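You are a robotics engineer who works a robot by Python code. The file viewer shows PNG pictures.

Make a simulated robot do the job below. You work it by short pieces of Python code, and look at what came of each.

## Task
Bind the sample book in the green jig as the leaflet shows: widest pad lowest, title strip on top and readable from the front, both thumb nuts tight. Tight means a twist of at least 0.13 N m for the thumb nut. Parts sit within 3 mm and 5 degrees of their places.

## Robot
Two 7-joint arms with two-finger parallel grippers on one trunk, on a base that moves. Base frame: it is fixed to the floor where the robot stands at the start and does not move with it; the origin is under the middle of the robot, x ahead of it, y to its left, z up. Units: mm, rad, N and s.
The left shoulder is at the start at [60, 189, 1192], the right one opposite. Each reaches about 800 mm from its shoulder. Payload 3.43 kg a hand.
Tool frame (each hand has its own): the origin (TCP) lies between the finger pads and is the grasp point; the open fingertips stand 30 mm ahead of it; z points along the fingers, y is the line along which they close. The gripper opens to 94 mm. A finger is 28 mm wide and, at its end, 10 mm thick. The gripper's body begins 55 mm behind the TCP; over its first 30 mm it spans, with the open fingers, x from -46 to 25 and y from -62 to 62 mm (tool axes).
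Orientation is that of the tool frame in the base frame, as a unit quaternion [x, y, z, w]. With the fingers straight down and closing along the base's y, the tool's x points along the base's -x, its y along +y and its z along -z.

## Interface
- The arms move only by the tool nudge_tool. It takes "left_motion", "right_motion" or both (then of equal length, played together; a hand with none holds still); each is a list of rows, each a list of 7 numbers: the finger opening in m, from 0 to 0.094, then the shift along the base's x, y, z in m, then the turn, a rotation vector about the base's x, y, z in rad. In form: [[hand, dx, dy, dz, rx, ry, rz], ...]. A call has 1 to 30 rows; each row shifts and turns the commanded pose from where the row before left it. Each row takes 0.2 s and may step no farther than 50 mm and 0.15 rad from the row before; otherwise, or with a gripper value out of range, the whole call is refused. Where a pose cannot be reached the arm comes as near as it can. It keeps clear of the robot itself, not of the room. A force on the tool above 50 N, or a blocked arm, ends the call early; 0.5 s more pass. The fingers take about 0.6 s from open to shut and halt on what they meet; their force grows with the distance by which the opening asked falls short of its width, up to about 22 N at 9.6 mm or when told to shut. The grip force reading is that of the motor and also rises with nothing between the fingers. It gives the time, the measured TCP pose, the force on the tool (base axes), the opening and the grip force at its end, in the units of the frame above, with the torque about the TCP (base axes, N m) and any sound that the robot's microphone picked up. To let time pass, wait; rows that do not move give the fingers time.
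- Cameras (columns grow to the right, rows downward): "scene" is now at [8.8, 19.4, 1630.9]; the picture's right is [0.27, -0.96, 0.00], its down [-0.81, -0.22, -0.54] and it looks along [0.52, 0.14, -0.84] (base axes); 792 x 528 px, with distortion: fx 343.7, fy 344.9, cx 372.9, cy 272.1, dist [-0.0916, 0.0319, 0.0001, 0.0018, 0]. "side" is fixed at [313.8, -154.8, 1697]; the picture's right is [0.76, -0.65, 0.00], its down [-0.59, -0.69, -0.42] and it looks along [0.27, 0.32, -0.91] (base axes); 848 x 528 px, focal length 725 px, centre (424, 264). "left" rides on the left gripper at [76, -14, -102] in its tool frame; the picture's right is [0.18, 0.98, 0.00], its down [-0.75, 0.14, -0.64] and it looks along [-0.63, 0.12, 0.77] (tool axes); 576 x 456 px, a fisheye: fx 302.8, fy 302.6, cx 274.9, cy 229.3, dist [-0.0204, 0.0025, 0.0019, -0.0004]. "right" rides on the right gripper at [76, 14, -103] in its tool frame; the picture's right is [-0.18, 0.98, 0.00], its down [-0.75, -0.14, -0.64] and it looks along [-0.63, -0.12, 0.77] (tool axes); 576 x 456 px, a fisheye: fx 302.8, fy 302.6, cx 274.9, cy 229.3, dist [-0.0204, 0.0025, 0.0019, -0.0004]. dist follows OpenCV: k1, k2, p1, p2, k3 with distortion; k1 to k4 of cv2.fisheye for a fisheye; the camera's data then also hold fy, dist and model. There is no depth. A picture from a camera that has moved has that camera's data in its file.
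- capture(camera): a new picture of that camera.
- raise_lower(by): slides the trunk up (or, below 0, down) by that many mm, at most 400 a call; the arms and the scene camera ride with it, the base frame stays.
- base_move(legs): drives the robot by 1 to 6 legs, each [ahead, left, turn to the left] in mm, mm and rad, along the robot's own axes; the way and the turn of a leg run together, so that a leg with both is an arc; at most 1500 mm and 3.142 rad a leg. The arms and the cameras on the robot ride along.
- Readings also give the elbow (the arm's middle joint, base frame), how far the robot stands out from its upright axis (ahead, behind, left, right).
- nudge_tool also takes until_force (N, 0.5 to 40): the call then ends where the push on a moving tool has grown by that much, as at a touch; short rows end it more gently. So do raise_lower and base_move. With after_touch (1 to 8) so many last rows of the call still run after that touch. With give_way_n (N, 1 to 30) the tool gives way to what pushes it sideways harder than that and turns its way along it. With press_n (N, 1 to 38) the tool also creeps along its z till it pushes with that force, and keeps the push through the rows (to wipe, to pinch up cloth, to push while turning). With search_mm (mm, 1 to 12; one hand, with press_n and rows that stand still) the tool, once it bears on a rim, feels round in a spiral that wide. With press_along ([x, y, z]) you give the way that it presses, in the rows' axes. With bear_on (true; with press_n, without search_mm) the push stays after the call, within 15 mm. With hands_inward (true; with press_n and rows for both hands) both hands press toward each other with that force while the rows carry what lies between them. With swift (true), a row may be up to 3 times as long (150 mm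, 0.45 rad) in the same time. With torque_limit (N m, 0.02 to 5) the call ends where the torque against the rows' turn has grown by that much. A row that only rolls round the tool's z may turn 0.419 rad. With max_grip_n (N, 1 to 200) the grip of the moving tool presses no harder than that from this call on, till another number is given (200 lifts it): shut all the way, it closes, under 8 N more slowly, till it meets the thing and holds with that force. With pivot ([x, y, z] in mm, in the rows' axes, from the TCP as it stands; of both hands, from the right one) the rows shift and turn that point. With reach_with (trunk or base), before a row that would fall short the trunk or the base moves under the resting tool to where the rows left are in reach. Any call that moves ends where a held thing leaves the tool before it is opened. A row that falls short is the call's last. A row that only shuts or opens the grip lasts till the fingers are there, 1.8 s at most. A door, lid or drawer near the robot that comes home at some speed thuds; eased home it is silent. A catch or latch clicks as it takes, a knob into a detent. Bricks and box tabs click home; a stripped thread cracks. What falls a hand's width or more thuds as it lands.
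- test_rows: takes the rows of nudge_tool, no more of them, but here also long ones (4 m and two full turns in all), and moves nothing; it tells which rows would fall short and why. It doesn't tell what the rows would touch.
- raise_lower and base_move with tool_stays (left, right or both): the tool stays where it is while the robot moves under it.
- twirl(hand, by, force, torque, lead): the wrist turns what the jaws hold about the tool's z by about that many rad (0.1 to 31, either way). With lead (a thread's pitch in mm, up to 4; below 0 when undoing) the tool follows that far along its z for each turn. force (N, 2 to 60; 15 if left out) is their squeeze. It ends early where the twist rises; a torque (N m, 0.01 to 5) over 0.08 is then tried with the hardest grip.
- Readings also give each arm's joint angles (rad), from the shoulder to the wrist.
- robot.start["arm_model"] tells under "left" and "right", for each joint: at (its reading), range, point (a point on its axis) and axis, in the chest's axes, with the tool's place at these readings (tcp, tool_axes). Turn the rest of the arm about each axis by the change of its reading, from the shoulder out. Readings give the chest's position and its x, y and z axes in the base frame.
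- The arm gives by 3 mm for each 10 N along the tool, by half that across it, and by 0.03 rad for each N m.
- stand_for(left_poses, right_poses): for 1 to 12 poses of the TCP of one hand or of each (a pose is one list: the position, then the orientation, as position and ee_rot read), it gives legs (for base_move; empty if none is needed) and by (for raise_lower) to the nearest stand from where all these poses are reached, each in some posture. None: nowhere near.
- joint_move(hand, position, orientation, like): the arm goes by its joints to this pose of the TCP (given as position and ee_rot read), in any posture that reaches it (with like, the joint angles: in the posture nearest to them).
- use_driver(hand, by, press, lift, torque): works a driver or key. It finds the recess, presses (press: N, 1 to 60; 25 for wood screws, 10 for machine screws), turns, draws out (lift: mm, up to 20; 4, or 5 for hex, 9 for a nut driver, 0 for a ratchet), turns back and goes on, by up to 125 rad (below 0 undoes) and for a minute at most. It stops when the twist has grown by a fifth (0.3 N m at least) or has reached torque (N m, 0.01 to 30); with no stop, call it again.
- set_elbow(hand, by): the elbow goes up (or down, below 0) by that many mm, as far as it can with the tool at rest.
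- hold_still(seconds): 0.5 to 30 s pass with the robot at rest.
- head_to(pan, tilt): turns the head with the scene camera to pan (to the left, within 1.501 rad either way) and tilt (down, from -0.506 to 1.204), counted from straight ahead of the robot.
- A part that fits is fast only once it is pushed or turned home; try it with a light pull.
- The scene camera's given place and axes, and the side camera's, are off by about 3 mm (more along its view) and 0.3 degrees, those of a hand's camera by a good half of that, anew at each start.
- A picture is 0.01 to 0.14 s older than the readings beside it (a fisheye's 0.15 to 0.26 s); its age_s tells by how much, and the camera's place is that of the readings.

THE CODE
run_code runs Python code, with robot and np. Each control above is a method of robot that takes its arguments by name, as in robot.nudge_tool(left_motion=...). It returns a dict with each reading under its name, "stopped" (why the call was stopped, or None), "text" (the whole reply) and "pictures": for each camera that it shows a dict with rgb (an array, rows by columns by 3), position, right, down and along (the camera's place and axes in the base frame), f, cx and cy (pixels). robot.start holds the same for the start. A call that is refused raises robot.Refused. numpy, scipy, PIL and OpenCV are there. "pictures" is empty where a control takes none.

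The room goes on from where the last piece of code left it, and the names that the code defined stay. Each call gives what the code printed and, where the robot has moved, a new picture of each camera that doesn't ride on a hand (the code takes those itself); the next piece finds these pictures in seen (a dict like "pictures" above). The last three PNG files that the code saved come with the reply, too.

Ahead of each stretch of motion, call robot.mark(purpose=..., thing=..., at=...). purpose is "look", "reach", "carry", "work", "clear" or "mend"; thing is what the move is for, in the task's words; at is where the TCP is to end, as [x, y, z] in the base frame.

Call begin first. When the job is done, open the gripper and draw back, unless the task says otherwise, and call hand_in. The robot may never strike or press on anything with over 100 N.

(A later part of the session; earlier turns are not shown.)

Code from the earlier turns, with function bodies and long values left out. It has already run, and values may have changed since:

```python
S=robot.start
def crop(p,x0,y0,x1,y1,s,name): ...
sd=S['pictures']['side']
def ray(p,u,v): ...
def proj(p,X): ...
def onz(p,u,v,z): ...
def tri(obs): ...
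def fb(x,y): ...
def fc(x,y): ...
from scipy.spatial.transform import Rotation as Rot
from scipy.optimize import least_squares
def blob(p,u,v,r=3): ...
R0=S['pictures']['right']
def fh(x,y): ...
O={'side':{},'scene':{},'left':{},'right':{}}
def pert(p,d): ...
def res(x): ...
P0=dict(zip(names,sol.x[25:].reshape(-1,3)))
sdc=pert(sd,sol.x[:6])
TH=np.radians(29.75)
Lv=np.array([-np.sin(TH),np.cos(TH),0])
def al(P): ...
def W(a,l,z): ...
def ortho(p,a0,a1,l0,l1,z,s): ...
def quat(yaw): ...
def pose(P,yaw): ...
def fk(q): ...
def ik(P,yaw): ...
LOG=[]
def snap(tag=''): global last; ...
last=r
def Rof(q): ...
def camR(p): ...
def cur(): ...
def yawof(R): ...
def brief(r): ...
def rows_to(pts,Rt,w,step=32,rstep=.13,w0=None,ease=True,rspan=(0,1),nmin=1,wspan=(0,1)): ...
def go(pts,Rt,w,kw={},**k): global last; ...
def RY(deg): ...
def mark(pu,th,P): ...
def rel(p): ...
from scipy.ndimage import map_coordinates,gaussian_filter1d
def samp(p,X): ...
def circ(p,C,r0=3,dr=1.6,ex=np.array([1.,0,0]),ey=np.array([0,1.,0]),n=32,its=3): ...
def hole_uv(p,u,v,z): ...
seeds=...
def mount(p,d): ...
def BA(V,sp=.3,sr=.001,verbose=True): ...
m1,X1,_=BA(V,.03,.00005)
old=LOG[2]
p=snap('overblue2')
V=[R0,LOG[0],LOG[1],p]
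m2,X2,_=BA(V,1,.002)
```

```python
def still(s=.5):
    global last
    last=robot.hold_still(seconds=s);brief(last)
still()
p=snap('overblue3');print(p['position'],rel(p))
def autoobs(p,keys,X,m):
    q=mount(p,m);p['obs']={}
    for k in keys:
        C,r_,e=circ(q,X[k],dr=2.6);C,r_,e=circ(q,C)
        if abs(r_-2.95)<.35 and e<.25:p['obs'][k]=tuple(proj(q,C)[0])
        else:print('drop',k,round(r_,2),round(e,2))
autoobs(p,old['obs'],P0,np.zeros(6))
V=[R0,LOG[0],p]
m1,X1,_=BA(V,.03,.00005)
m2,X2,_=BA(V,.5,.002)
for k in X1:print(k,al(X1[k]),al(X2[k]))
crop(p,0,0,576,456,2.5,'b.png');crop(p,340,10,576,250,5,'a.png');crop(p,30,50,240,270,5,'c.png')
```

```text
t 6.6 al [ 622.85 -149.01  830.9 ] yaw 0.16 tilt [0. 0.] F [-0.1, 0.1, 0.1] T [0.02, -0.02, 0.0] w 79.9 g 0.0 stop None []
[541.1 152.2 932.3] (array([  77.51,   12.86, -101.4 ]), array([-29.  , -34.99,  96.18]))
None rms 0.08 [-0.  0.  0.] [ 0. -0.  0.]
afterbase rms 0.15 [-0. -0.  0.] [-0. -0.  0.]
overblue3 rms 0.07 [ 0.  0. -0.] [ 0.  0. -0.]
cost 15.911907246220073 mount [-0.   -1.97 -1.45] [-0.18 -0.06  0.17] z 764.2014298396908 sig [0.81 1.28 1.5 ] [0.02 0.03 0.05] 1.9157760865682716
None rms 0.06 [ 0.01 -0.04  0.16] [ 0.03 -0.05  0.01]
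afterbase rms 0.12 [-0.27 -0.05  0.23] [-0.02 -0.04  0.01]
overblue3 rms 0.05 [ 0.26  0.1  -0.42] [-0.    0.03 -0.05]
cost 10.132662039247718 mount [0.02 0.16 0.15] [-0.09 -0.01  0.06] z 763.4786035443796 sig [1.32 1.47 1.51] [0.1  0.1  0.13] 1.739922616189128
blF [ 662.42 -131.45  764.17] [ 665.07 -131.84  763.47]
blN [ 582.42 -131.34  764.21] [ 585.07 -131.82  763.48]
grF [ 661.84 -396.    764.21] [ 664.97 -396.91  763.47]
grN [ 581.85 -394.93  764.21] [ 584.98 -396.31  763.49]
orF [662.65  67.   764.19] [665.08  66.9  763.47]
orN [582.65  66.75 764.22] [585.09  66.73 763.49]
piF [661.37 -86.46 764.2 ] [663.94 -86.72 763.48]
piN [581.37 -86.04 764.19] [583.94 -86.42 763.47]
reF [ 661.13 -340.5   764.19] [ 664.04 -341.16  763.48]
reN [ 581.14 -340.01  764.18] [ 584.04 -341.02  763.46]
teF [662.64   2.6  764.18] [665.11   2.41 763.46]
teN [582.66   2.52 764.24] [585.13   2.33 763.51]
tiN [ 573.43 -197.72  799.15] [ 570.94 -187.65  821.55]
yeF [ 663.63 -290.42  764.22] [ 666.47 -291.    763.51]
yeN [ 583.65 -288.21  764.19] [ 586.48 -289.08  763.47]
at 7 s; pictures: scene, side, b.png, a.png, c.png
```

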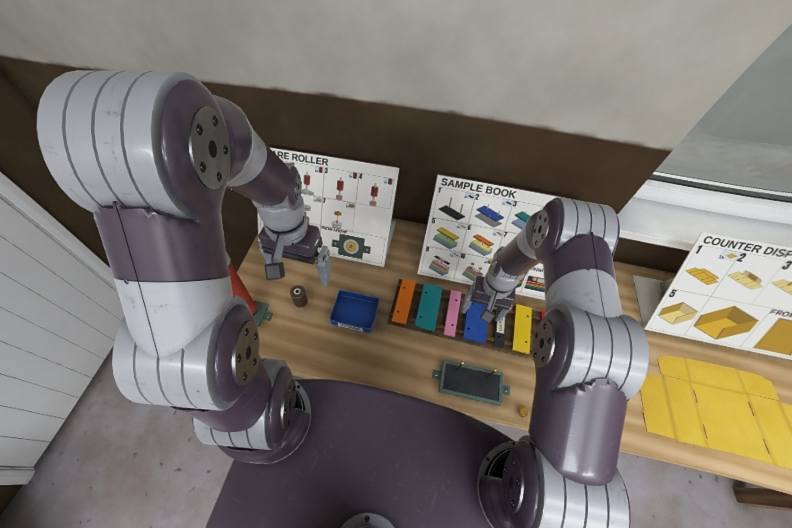

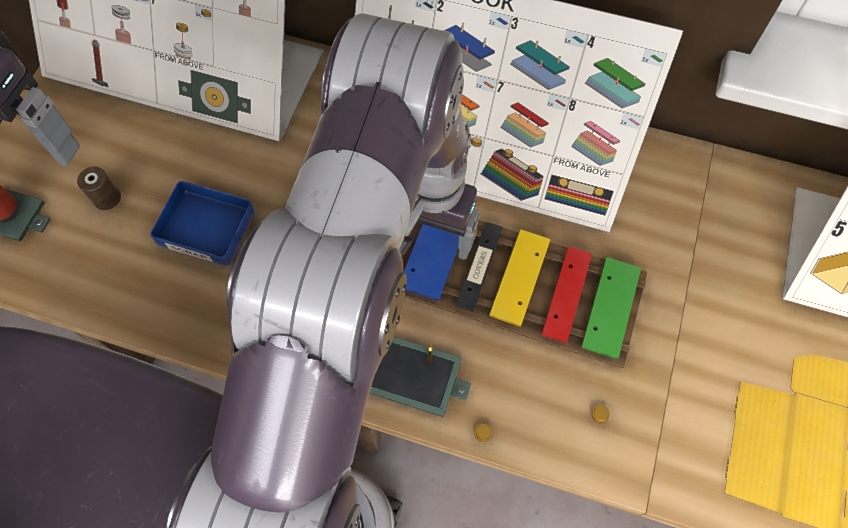

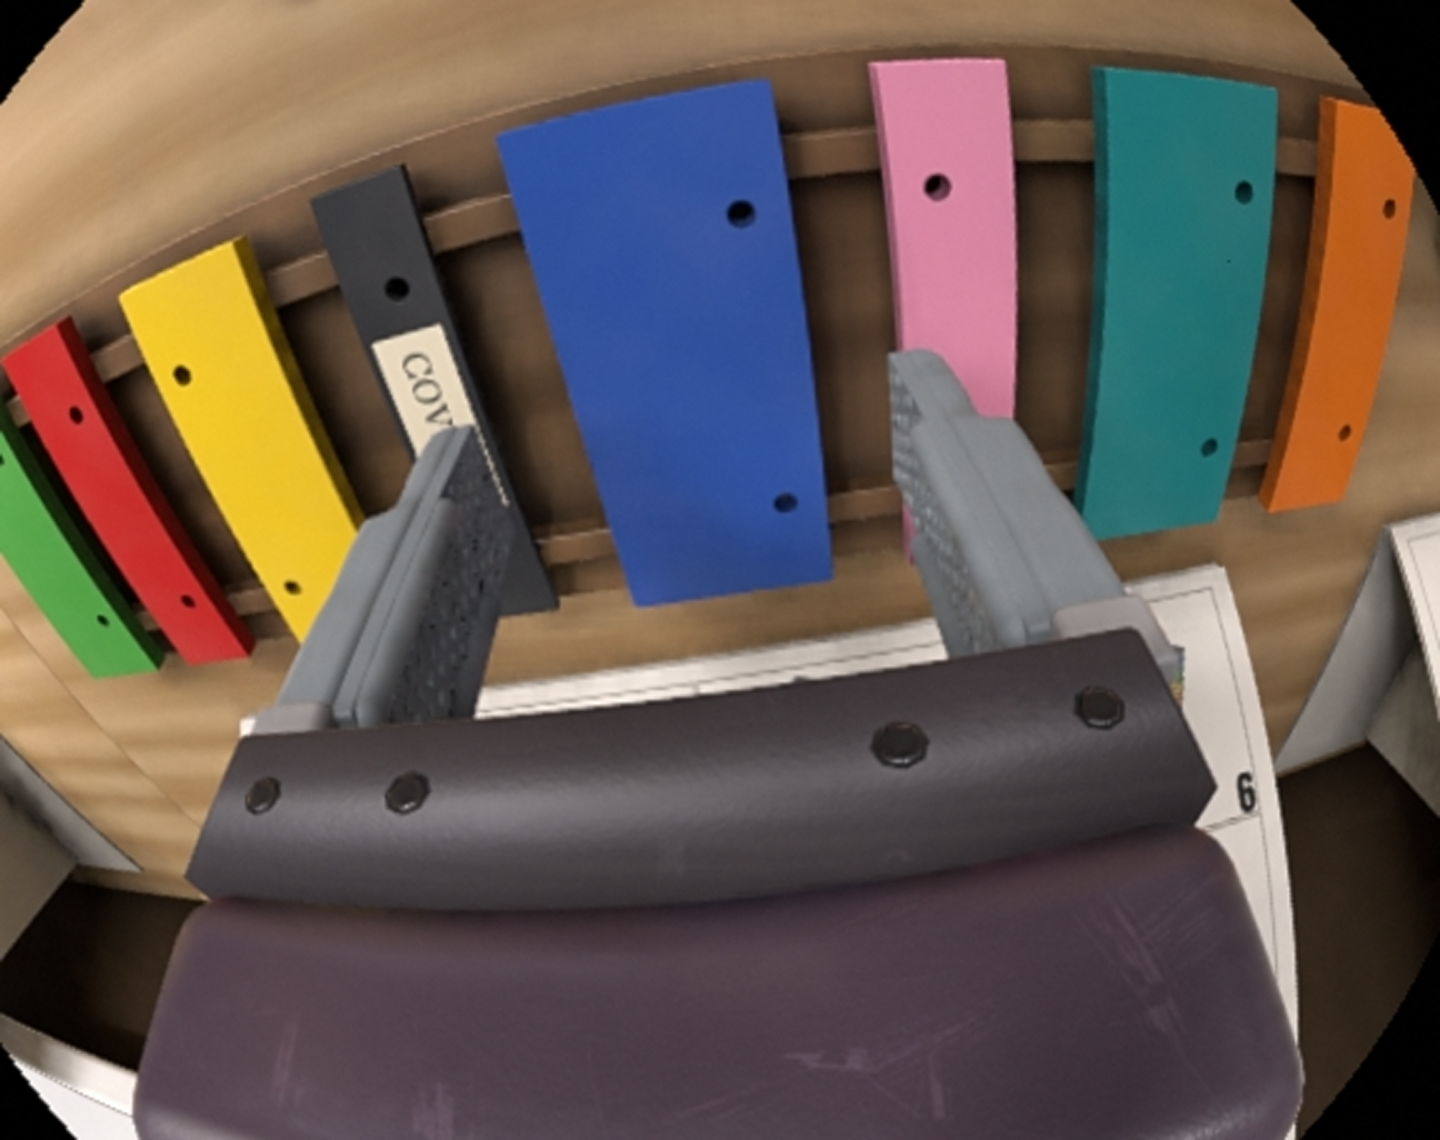

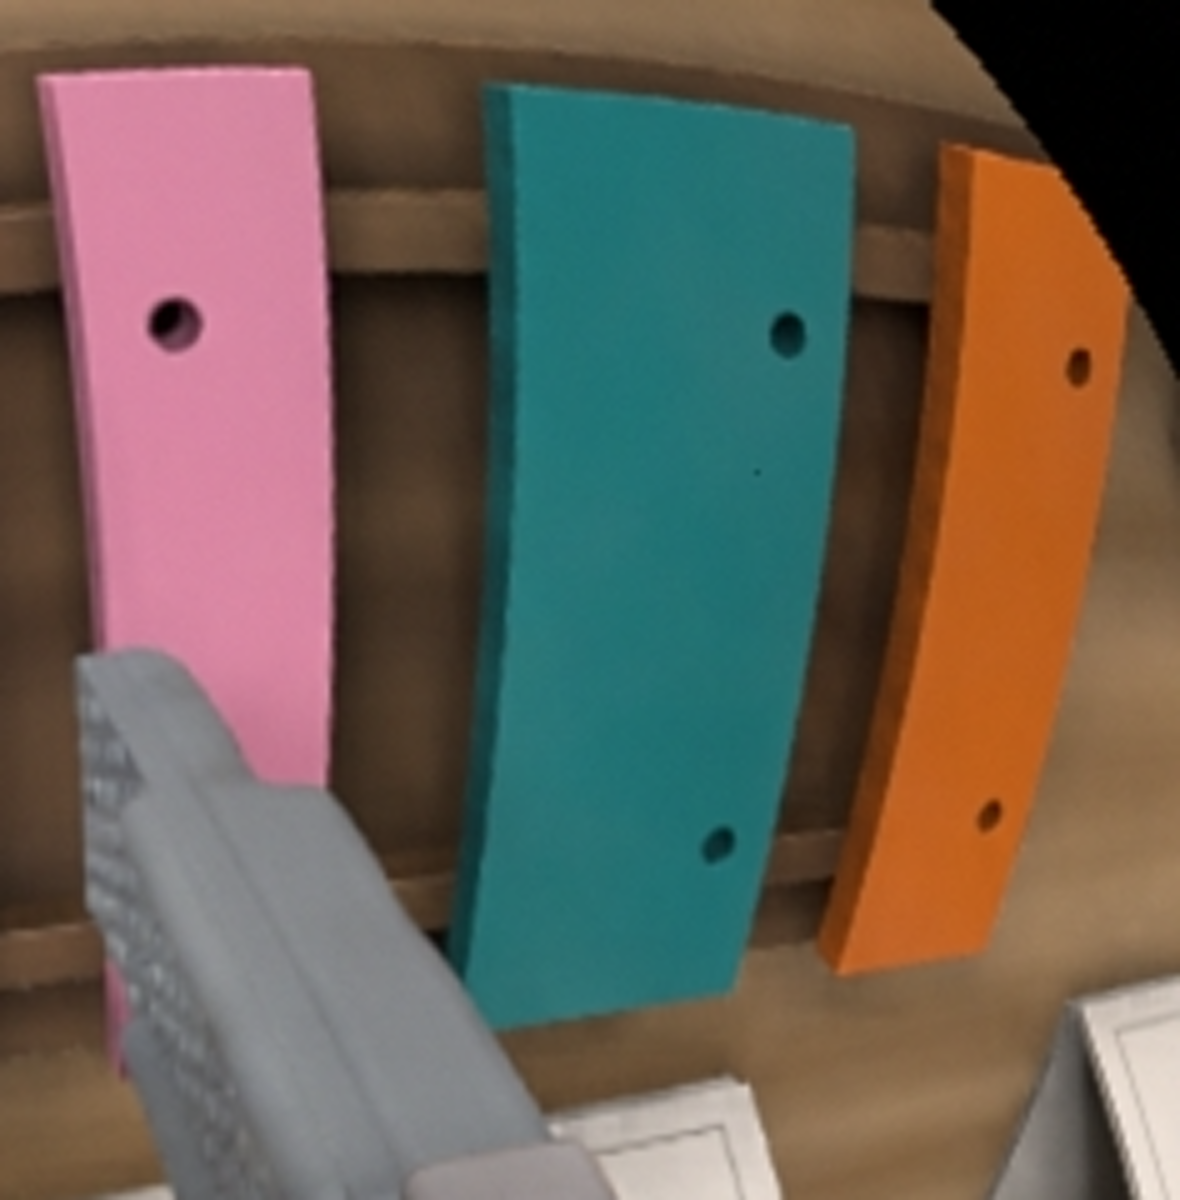

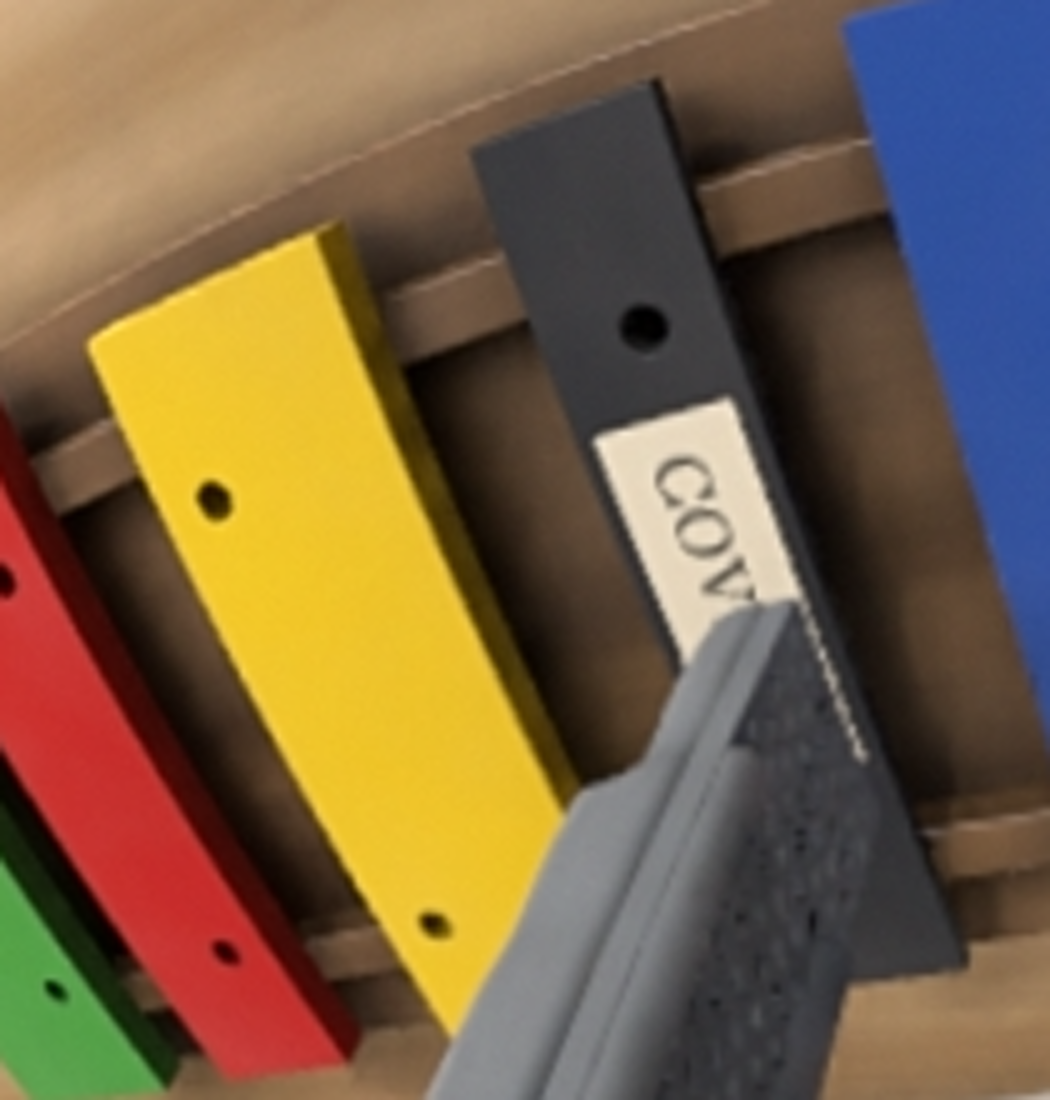

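```python
pb=p
rels=[rel(x) for x in [R0,LOG[0],LOG[1],LOG[2],pb]]
tC=np.mean([x[0] for x in rels],0);RC=Rot.from_rotvec(np.mean([x[1] for x in rels],0)/57.3).as_matrix();print(tC,RC.T)
def mk(p,pos,M):
    q=dict(p);q['position']=np.array(pos,float);q['right'],q['down'],q['along']=M.T;return q
def toolcam(p): return mk(p,tC,RC)
q=pert(mount(pb,m2),_[2])
f1=lambda x,y:(340+(x+.5)/5-.5,10+(y+.5)/5-.5);f2=lambda x,y:(30+(x+.5)/5-.5,50+(y+.5)/5-.5)
def onpl(p,uv,n,d0):
    o,d=ray(p,*uv);return o+d*(d0-o@n)/(d@n)
for nm,t,b,z in[('teal',f1(512,86),f1(483,82),763.5),('or',f1(973,149),f1(942,144),763.5),('orF',f1(838,975),f1(819,942),763.5),('ye',f2(316,234),f2(342,220),763.5),('ti',f2(648,82),f2(660,77),759.5)]:
    T=onz(q,*t,z);B=onpl(q,b,Lv,T@Lv);print(nm,al(T),al(B))
for z in(758,759.5,761):print([al(onz(q,*f2(*u),z)) for u in[(471,153),(648,82),(963,968),(644,329)]])
print('blue',[al(onz(q,*fh(*u),763.5)) for u in[(498,135),(769,80),(833,579),(636,606)]])
tc=toolcam(pb)
for u,y in[((475,425),-40),((889,353),40),((512,512),-40)]:print(onpl(tc,fh(*u),np.array([0,1,0]),y))
for u,y in[((441,432),-47.1),((924,350),47.1),((486,538),-47.1)]:print(onpl(tc,fh(*u),np.array([0,1,0]),y))
crop(R0,110,160,230,300,8,'a.png');crop(R0,350,125,470,270,8,'b.png')
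```

```text
[  76.66   14.04 -101.83] [[-0.19  0.98 -0.  ]
 [-0.75 -0.14 -0.64]
 [-0.63 -0.12  0.77]]
teal [555.02 -41.47 763.5 ] [555.13 -41.47 756.19]
or [554.86  37.58 763.5 ] [555.45  37.58 756.82]
orF [694.94  38.33 763.5 ] [693.2   38.33 756.1 ]
ye [ 557.37 -253.97  763.5 ] [ 557.55 -253.97  756.74]
ti [ 555.33 -205.71  759.5 ] [ 555.46 -205.71  755.4 ]
[array([ 555.97, -231.63,  758.  ]), array([ 555.42, -206.31,  758.  ]), array([ 695.89, -206.96,  758.  ]), array([ 585.52, -217.13,  758.  ])]
[array([ 555.88, -230.81,  759.5 ]), array([ 555.33, -205.71,  759.5 ]), array([ 694.59, -206.35,  759.5 ]), array([ 585.18, -216.43,  759.5 ])]
[array([ 555.8 , -229.99,  761.  ]), array([ 555.25, -205.1 ,  761.  ]), array([ 693.3 , -205.74,  761.  ]), array([ 584.84, -215.73,  761.  ])]
blue [array([ 555.23, -179.89,  763.5 ]), array([ 555.34, -120.8 ,  763.5 ]), array([ 694.91, -120.71,  763.5 ]), array([ 694.49, -180.33,  763.5 ])]
[ 16.44 -40.    26.75]
[18.84 40.   22.29]
[ -6.49 -40.    28.59]
[ 16.99 -47.1   25.86]
[17.8  47.1  24.07]
[-10.49 -47.1   26.36]
at 7 s; pictures: a.png, b.png
```

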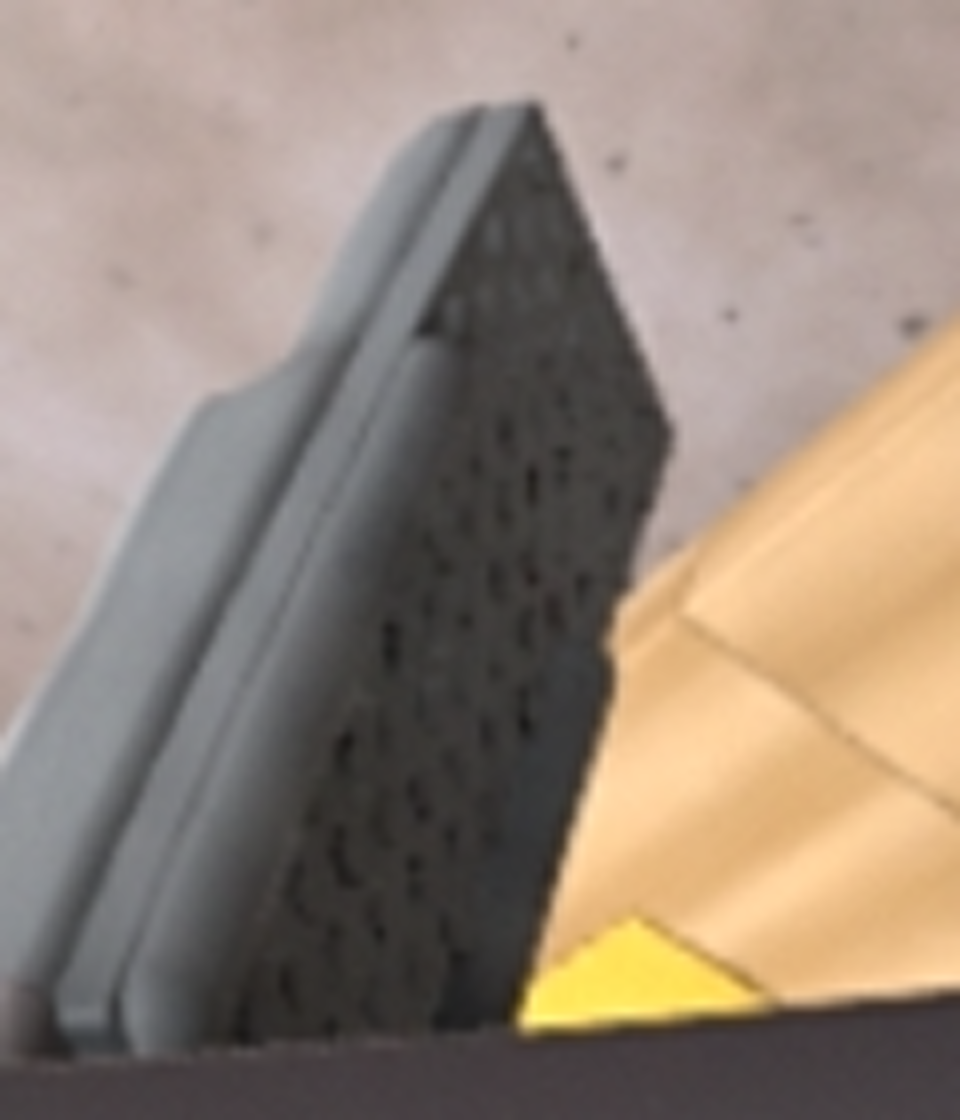

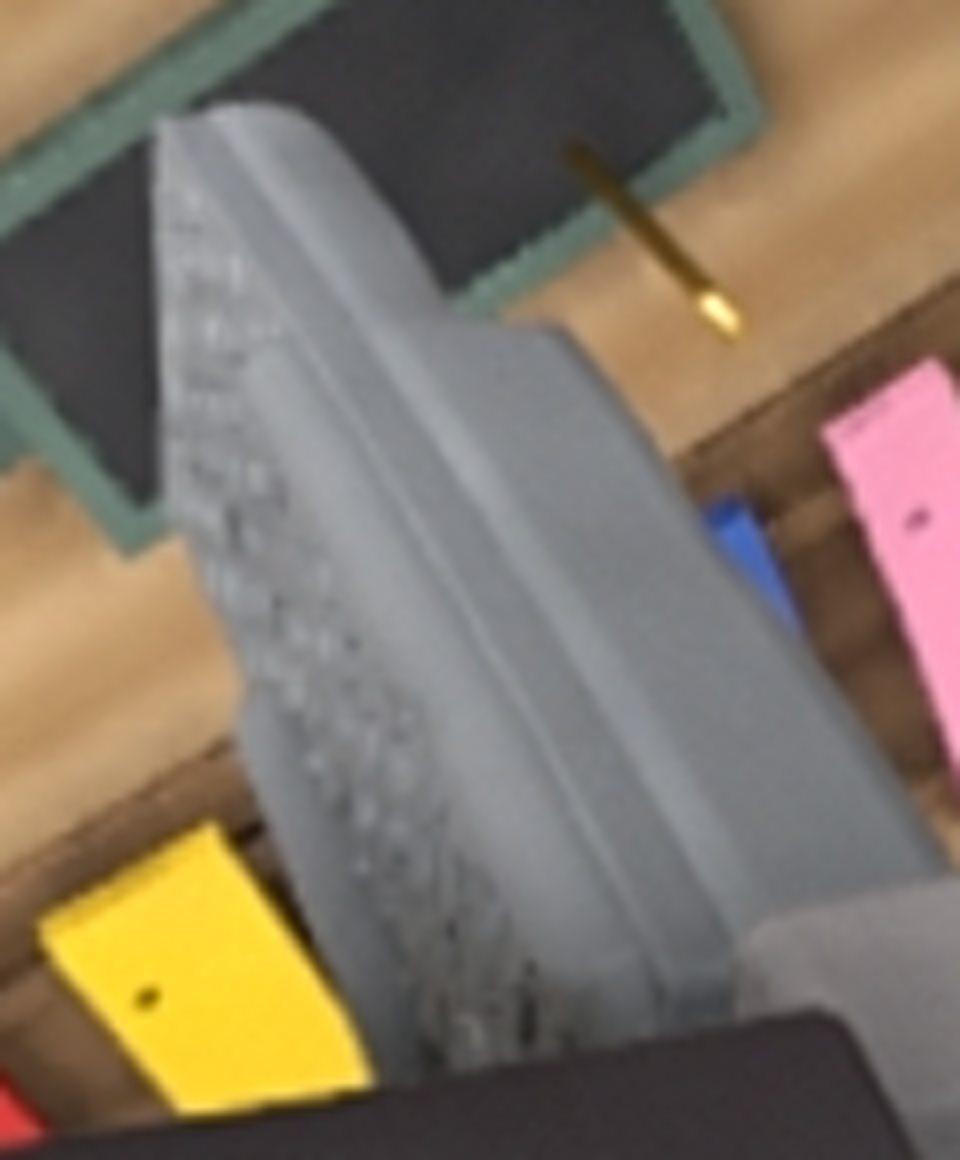

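```python
MAP={k:v for k,v in X2.items() if k!='tiN'}
def tcp_from_cam(q):
    R=camR(q)@RC.T;return q['position']-R@tC,Rot.from_matrix(R)
def cam_from_tcp(p,P,R):
    M=R.as_matrix();return mk(p,P+M@tC,M@RC)
EST=list(tcp_from_cam(q))
def fmt(P,R): return 'al %s yaw %.2f tilt %s'%(al(P),np.degrees(yawof(R)-TH),al(R.as_matrix()[:,2])[:2]*57.3)
def cur(): return EST[0].copy(),EST[1]
def rd(r=None):
    r=r or last;return np.array(r['right_position'],float),Rof(r['right_ee_rot'])
def brief(r):
    print('t',r['time'],'READ',fmt(*rd(r)),'| EST',fmt(*EST),'\n   F',r['right_contact_force'],'T',r['right_torque'],'w',r['right_width'],'g',r['right_grasp_force'],'stop',r['stopped'],[l for l in r['text'].split('\n') if not l.startswith(('left_','right_','time','trunk','robot x','stands','chest','head','right joints'))])
def run(rows,**kw):
    global last
    last=robot.nudge_tool(right_motion=rows,**kw)
    if last['stopped']: EST[:]=rd()
    else:
        for r in rows: EST[0]=EST[0]+np.array(r[1:4])*1000;EST[1]=Rot.from_rotvec(r[4:])*EST[1]
    brief(last);return last
def Z(w,n=1): return [[w/1000,0,0,0,0,0,0]]*n
def go(pts,Rt,w,kw={},settle=0,**k): return run(rows_to(pts,Rt,w,**k)+Z(w,settle),**kw)
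def pnp(p,obs,X,q0=None,sr=.002,sp=1.5,sig=.15):
    q0=q0 or p;ks=list(obs)
    def f(d): return np.r_[((proj(pert(q0,d),[X[k] for k in ks])-[obs[k] for k in ks])/sig).ravel(),d[:3]/sp,d[3:]/sr]
    s=least_squares(f,np.zeros(6),x_scale=[1,1,1,.003,.003,.003],loss='soft_l1',f_scale=2)
    q=pert(q0,s.x);print('pnp n',len(ks),'rms %.2f'%(s.fun[:-6].std()*sig),fmt(*tcp_from_cam(q)));return q
print(fmt(*EST))
G=W(625,-150.7,785.5)
mark('reach','widest (blue) pad',G)
run(rows_to([G],RY(0),76,step=18)+Z(76)+Z(0,3))
p=snap('gripblue');autoobs(p,['blN','blF','piN','teN','teF','yeN','orN','orF','yeF'],MAP,np.zeros(6));q=pnp(p,p['obs'],MAP)
crop(p,0,0,576,456,2.5,'a.png');crop(p,150,110,390,270,6,'b.png')
```

```text
al [ 622.73 -150.48  830.25] yaw -0.00 tilt [ 0.15 -0.01]
t 8.8 READ al [ 624.18 -150.11  785.3 ] yaw 0.16 tilt [-0.3  0.2] | EST al [ 625.  -150.7  785.5] yaw 0.00 tilt [-0.  0.] 
   F [-0.2, -0.1, -0.6] T [0.0, -0.03, -0.03] w 59.4 g 22.2 stop None []
drop orN 2.28 0.42
pnp n 8 rms 0.07 al [ 624.71 -150.95  785.29] yaw 0.02 tilt [-0.15  0.01]
at 9 s; pictures: scene, side, a.png, b.png
```

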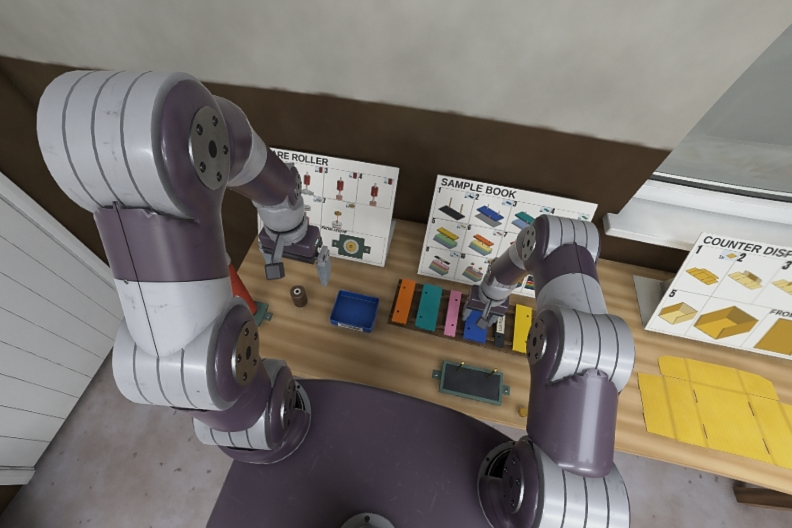

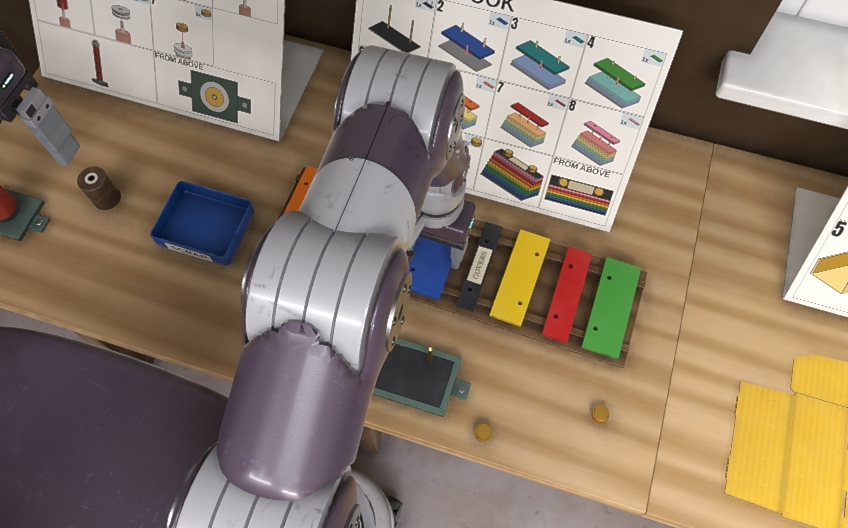

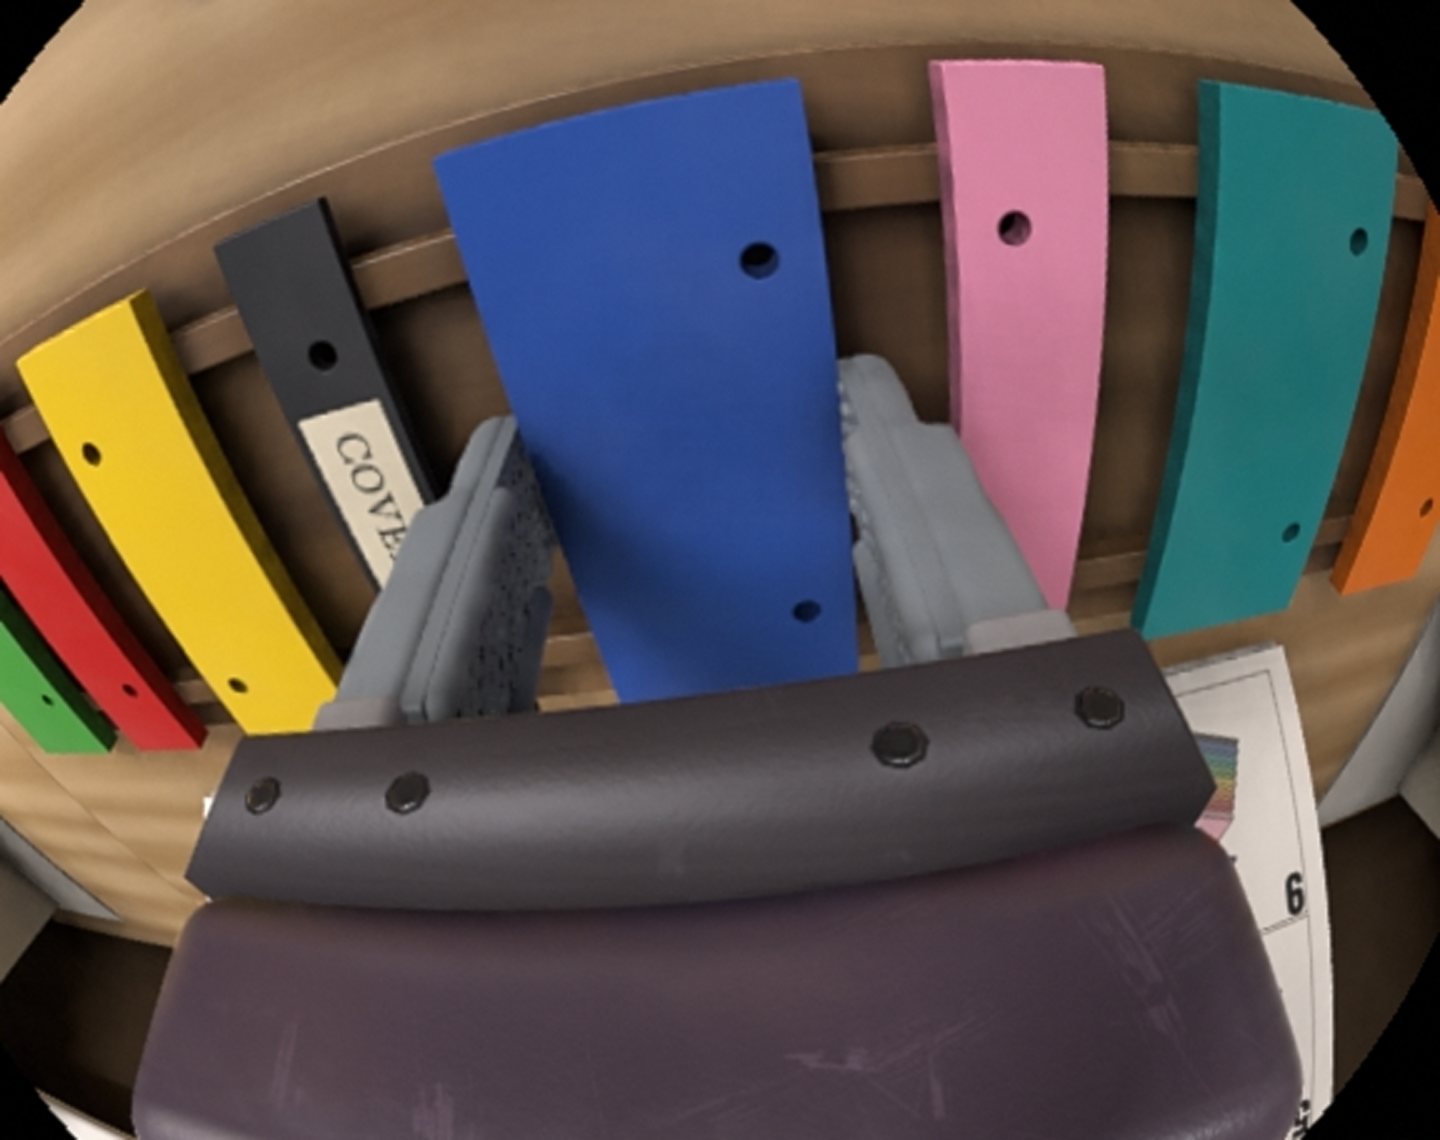

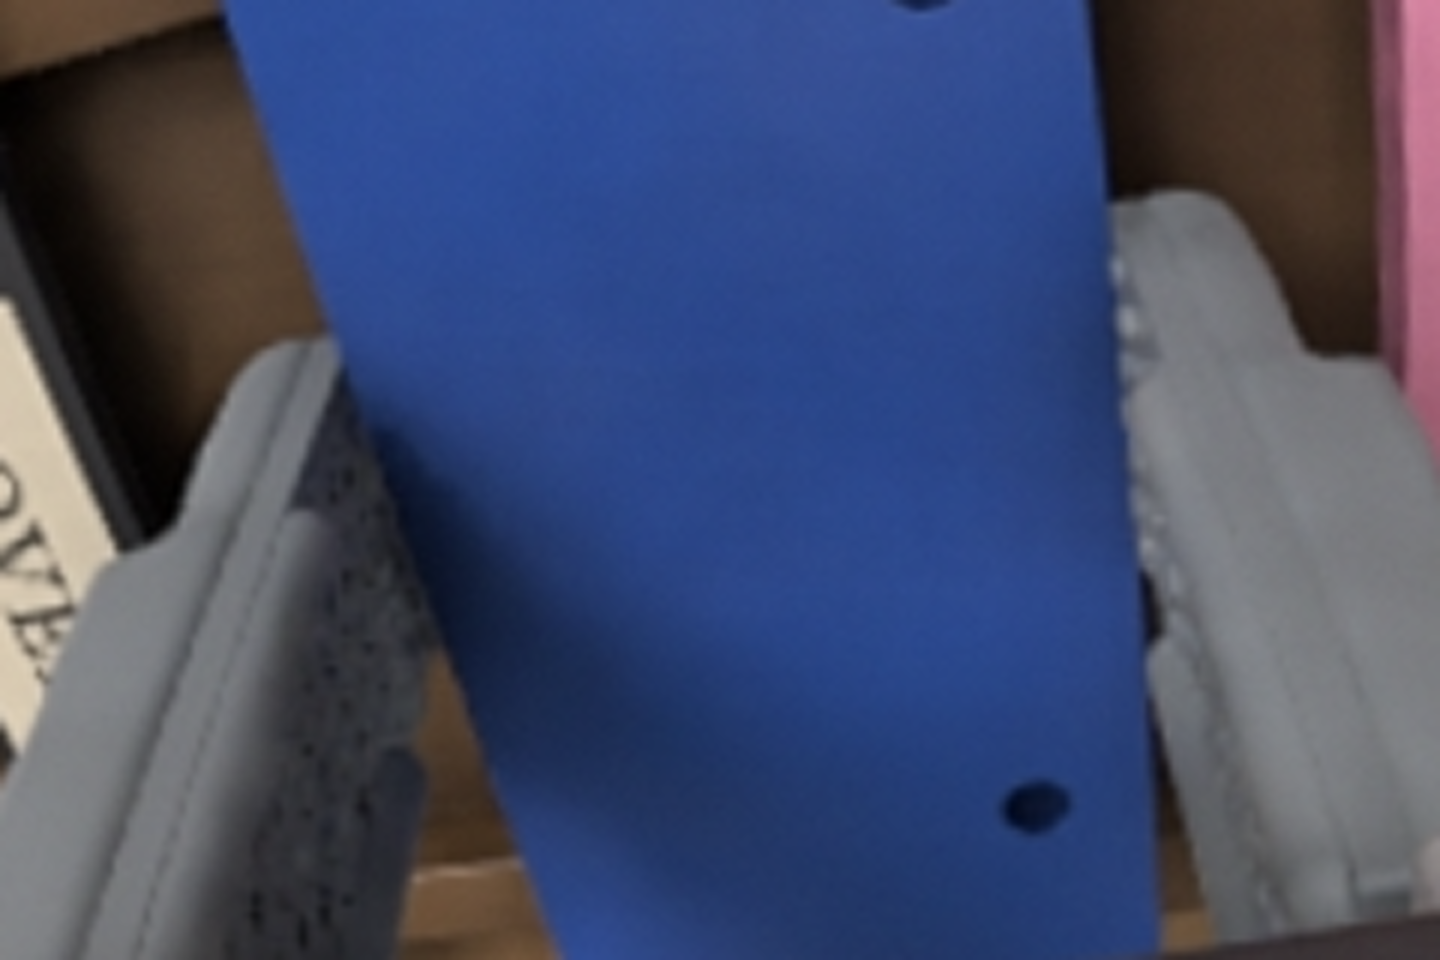

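```python
pg=p;qg=q
f3=lambda x,y:(150+(x+.5)/6-.5,110+(y+.5)/6-.5)
for u in[(346,362),(356,335),(443,648)]:print(onpl(tc,f3(*u),np.array([0,1,0]),-29.7),onpl(tc,f3(*u),np.array([0,0,1]),21.8))
qa=pnp(LOG[0],LOG[0]['obs'],MAP,sp=.7);qm=pnp(LOG[1],{k:v for k,v in LOG[1]['obs'].items() if k in MAP},MAP,sp=6,sr=.004);q0=pnp(R0,R0['obs'],MAP,sp=.7)
crop(LOG[0],120,15,280,125,9,'a.png');crop(LOG[1],95,0,305,80,7,'b.png')
```

```text
[ 16.5  -29.7   22.22] [ 16.71 -29.55  21.8 ]
[ 16.56 -29.7   26.67] [ 18.84 -28.04  21.8 ]
[-11.66 -29.7   21.09] [-12.17 -29.95  21.8 ]
pnp n 10 rms 0.12 al [ 483.26  -56.14 1036.62] yaw 0.02 tilt [-0.11 -0.21]
pnp n 12 rms 0.08 al [ 554.95 -108.55  929.81] yaw -0.03 tilt [-0.11 -0.2 ]
pnp n 8 rms 0.06 al [ 264.65 -230.77 1036.07] yaw -29.78 tilt [ 0.04 -0.13]
at 9 s; pictures: a.png, b.png
```

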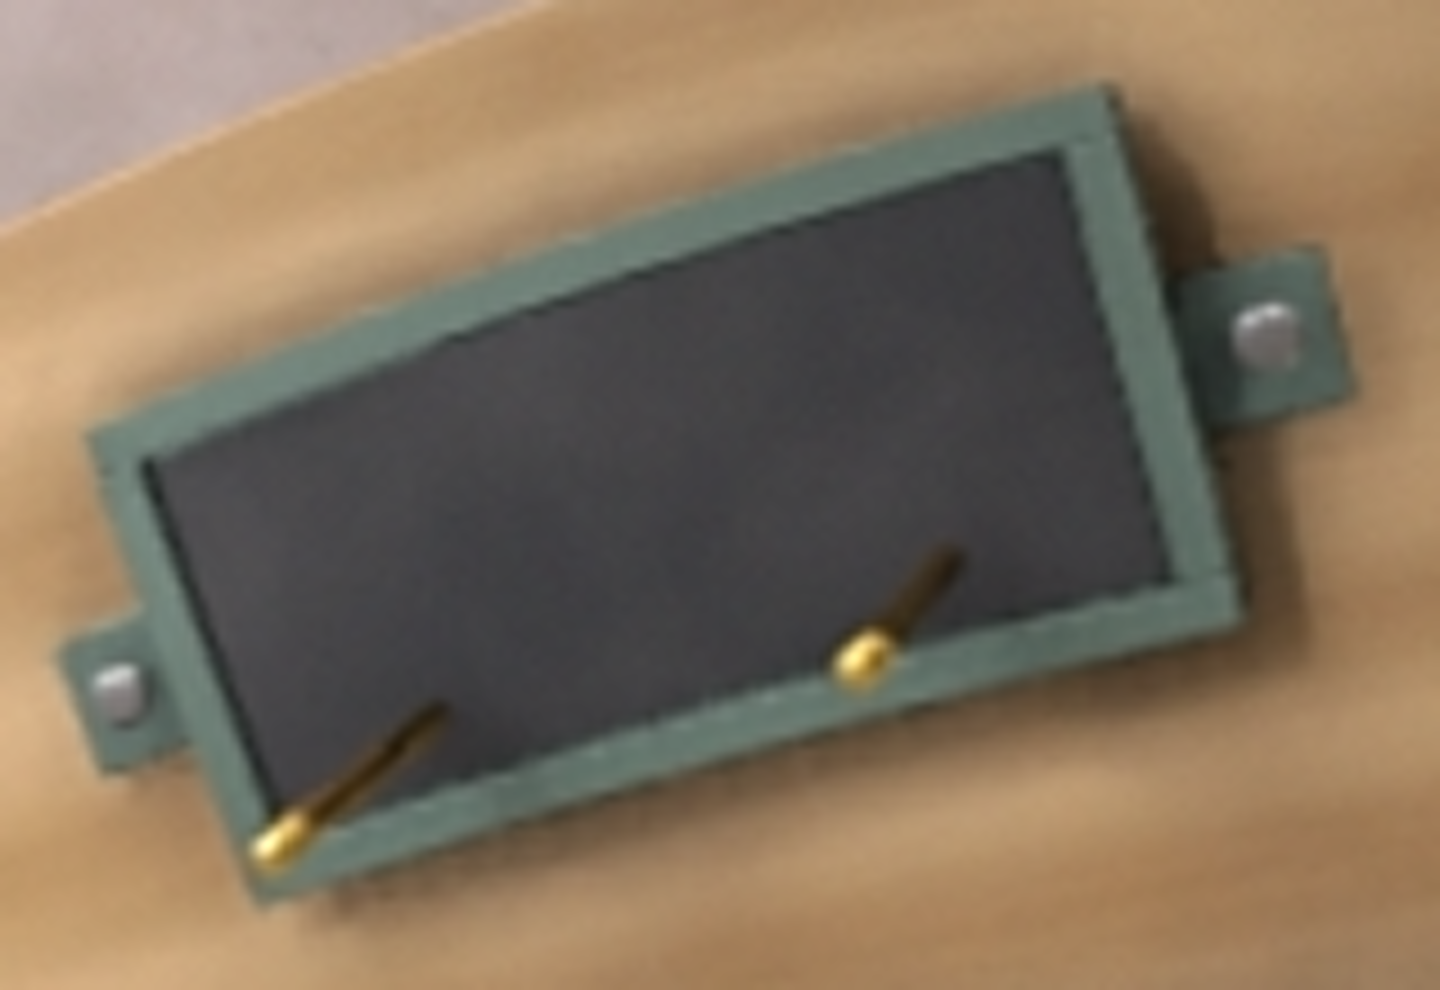

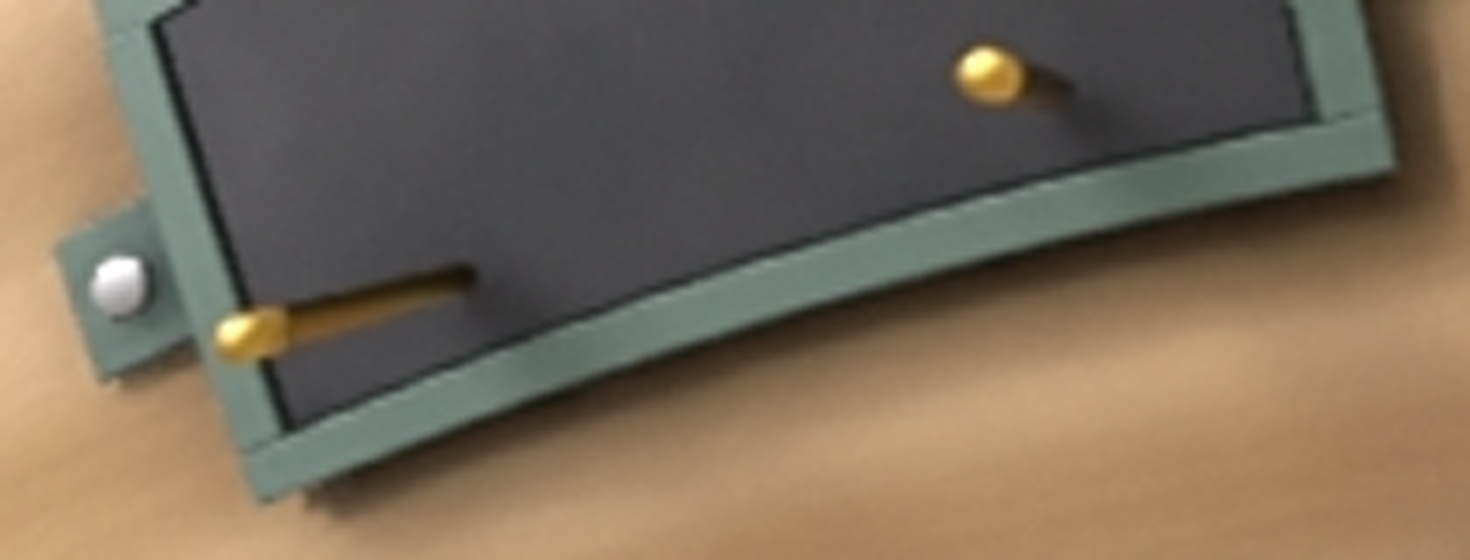

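```python
fa=lambda x,y:(120+(x+.5)/9-.5,15+(y+.5)/9-.5);fm=lambda x,y:(95+(x+.5)/7-.5,(y+.5)/7-.5);f0=lambda x,y:(350+(x+.5)/8-.5,125+(y+.5)/8-.5);fs=lambda x,y:(340+(x+.5)/10-.5,310+(y+.5)/10-.5)
qs=pnp(sd,{k:v for k,v in O['side'].items() if k in MAP},MAP,q0=sdc,sp=3,sr=.004,sig=.2)
JG={}
for k,o in dict(tipL=[(qa,*fa(852,671)),(qm,*fm(974,72)),(q0,*f0(738,338)),(qs,*fs(305,175))],tipR=[(qa,*fa(260,858)),(qm,*fm(224,342)),(qs,*fs(904,356))],
  footL=[(qa,*fa(950,558)),(qm,*fm(1057,88)),(q0,*f0(574,153)),(qs,*fs(343,360))],footR=[(qa,*fa(438,716)),(qm,*fm(463,277)),(qs,*fs(902,536))],
  oFL=[(qa,*fa(1246,621)),(qm,*fm(1396,167)),(q0,*f0(768,125)),(qs,*fs(130,143))],oFR=[(qa,*fa(257,908)),(qm,*fm(259,503)),(q0,*f0(130,558))],
  iFL=[(qa,*fa(1173,583)),(qm,*fm(1319,120)),(q0,*f0(728,112)),(qs,*fs(158,216))]).items():
    X,e=tri(o);JG[k]=X;print(k,al(X),e)
JY=1.75
zt=max(JG['tipL'][2],JG['tipR'][2]);assert 815<zt<830
Jc=al((JG['tipL']+JG['tipR'])/2)
mark('carry','widest (blue) pad',W(Jc[0]-19,Jc[1],784))
Wp=W(Jc[0]-19+62,Jc[1],zt+29+14)
go([EST[0]+[0,0,35],W(575,-155,Wp[2]),Wp],RY(-90+JY),0,rspan=(.17,.95),rstep=.145,settle=3)
p=snap('blue_pre');crop(p,0,0,576,456,2.5,'a.png')
```

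```text
pnp n 14 rms 0.12 al [ 250.46 -269.16 1585.74] yaw -137.10 tilt [48.74 17.27]
tipL [ 465.33 -118.64  824.01] [0.28, 0.41, 0.48, 0.74]
tipR [ 467.65 -198.19  824.69] [0.43, 0.23, 0.66]
footL [ 465.27 -118.31  752.19] [0.41, 0.38, 0.5, 0.56]
footR [ 467.68 -198.94  750.77] [0.66, 0.2, 0.47]
oFL [484.01 -79.66 752.76] [0.45, 0.53, 0.69, 0.32]
oFR [ 487.95 -235.81  754.53] [0.63, 0.06, 0.61]
iFL [475.65 -87.55 754.24] [0.39, 0.18, 0.4, 0.4]
t 13.1 READ al [ 508.74 -156.81  867.4 ] yaw -88.32 tilt [0.35 0.08] | EST al [ 509.49 -158.41  867.69] yaw -88.25 tilt [-0. -0.] 
   F [-0.6, 0.0, -1.1] T [0.01, 0.07, -0.01] w 59.4 g 22.2 stop None []
at 13 s; pictures: scene, side, a.png
```

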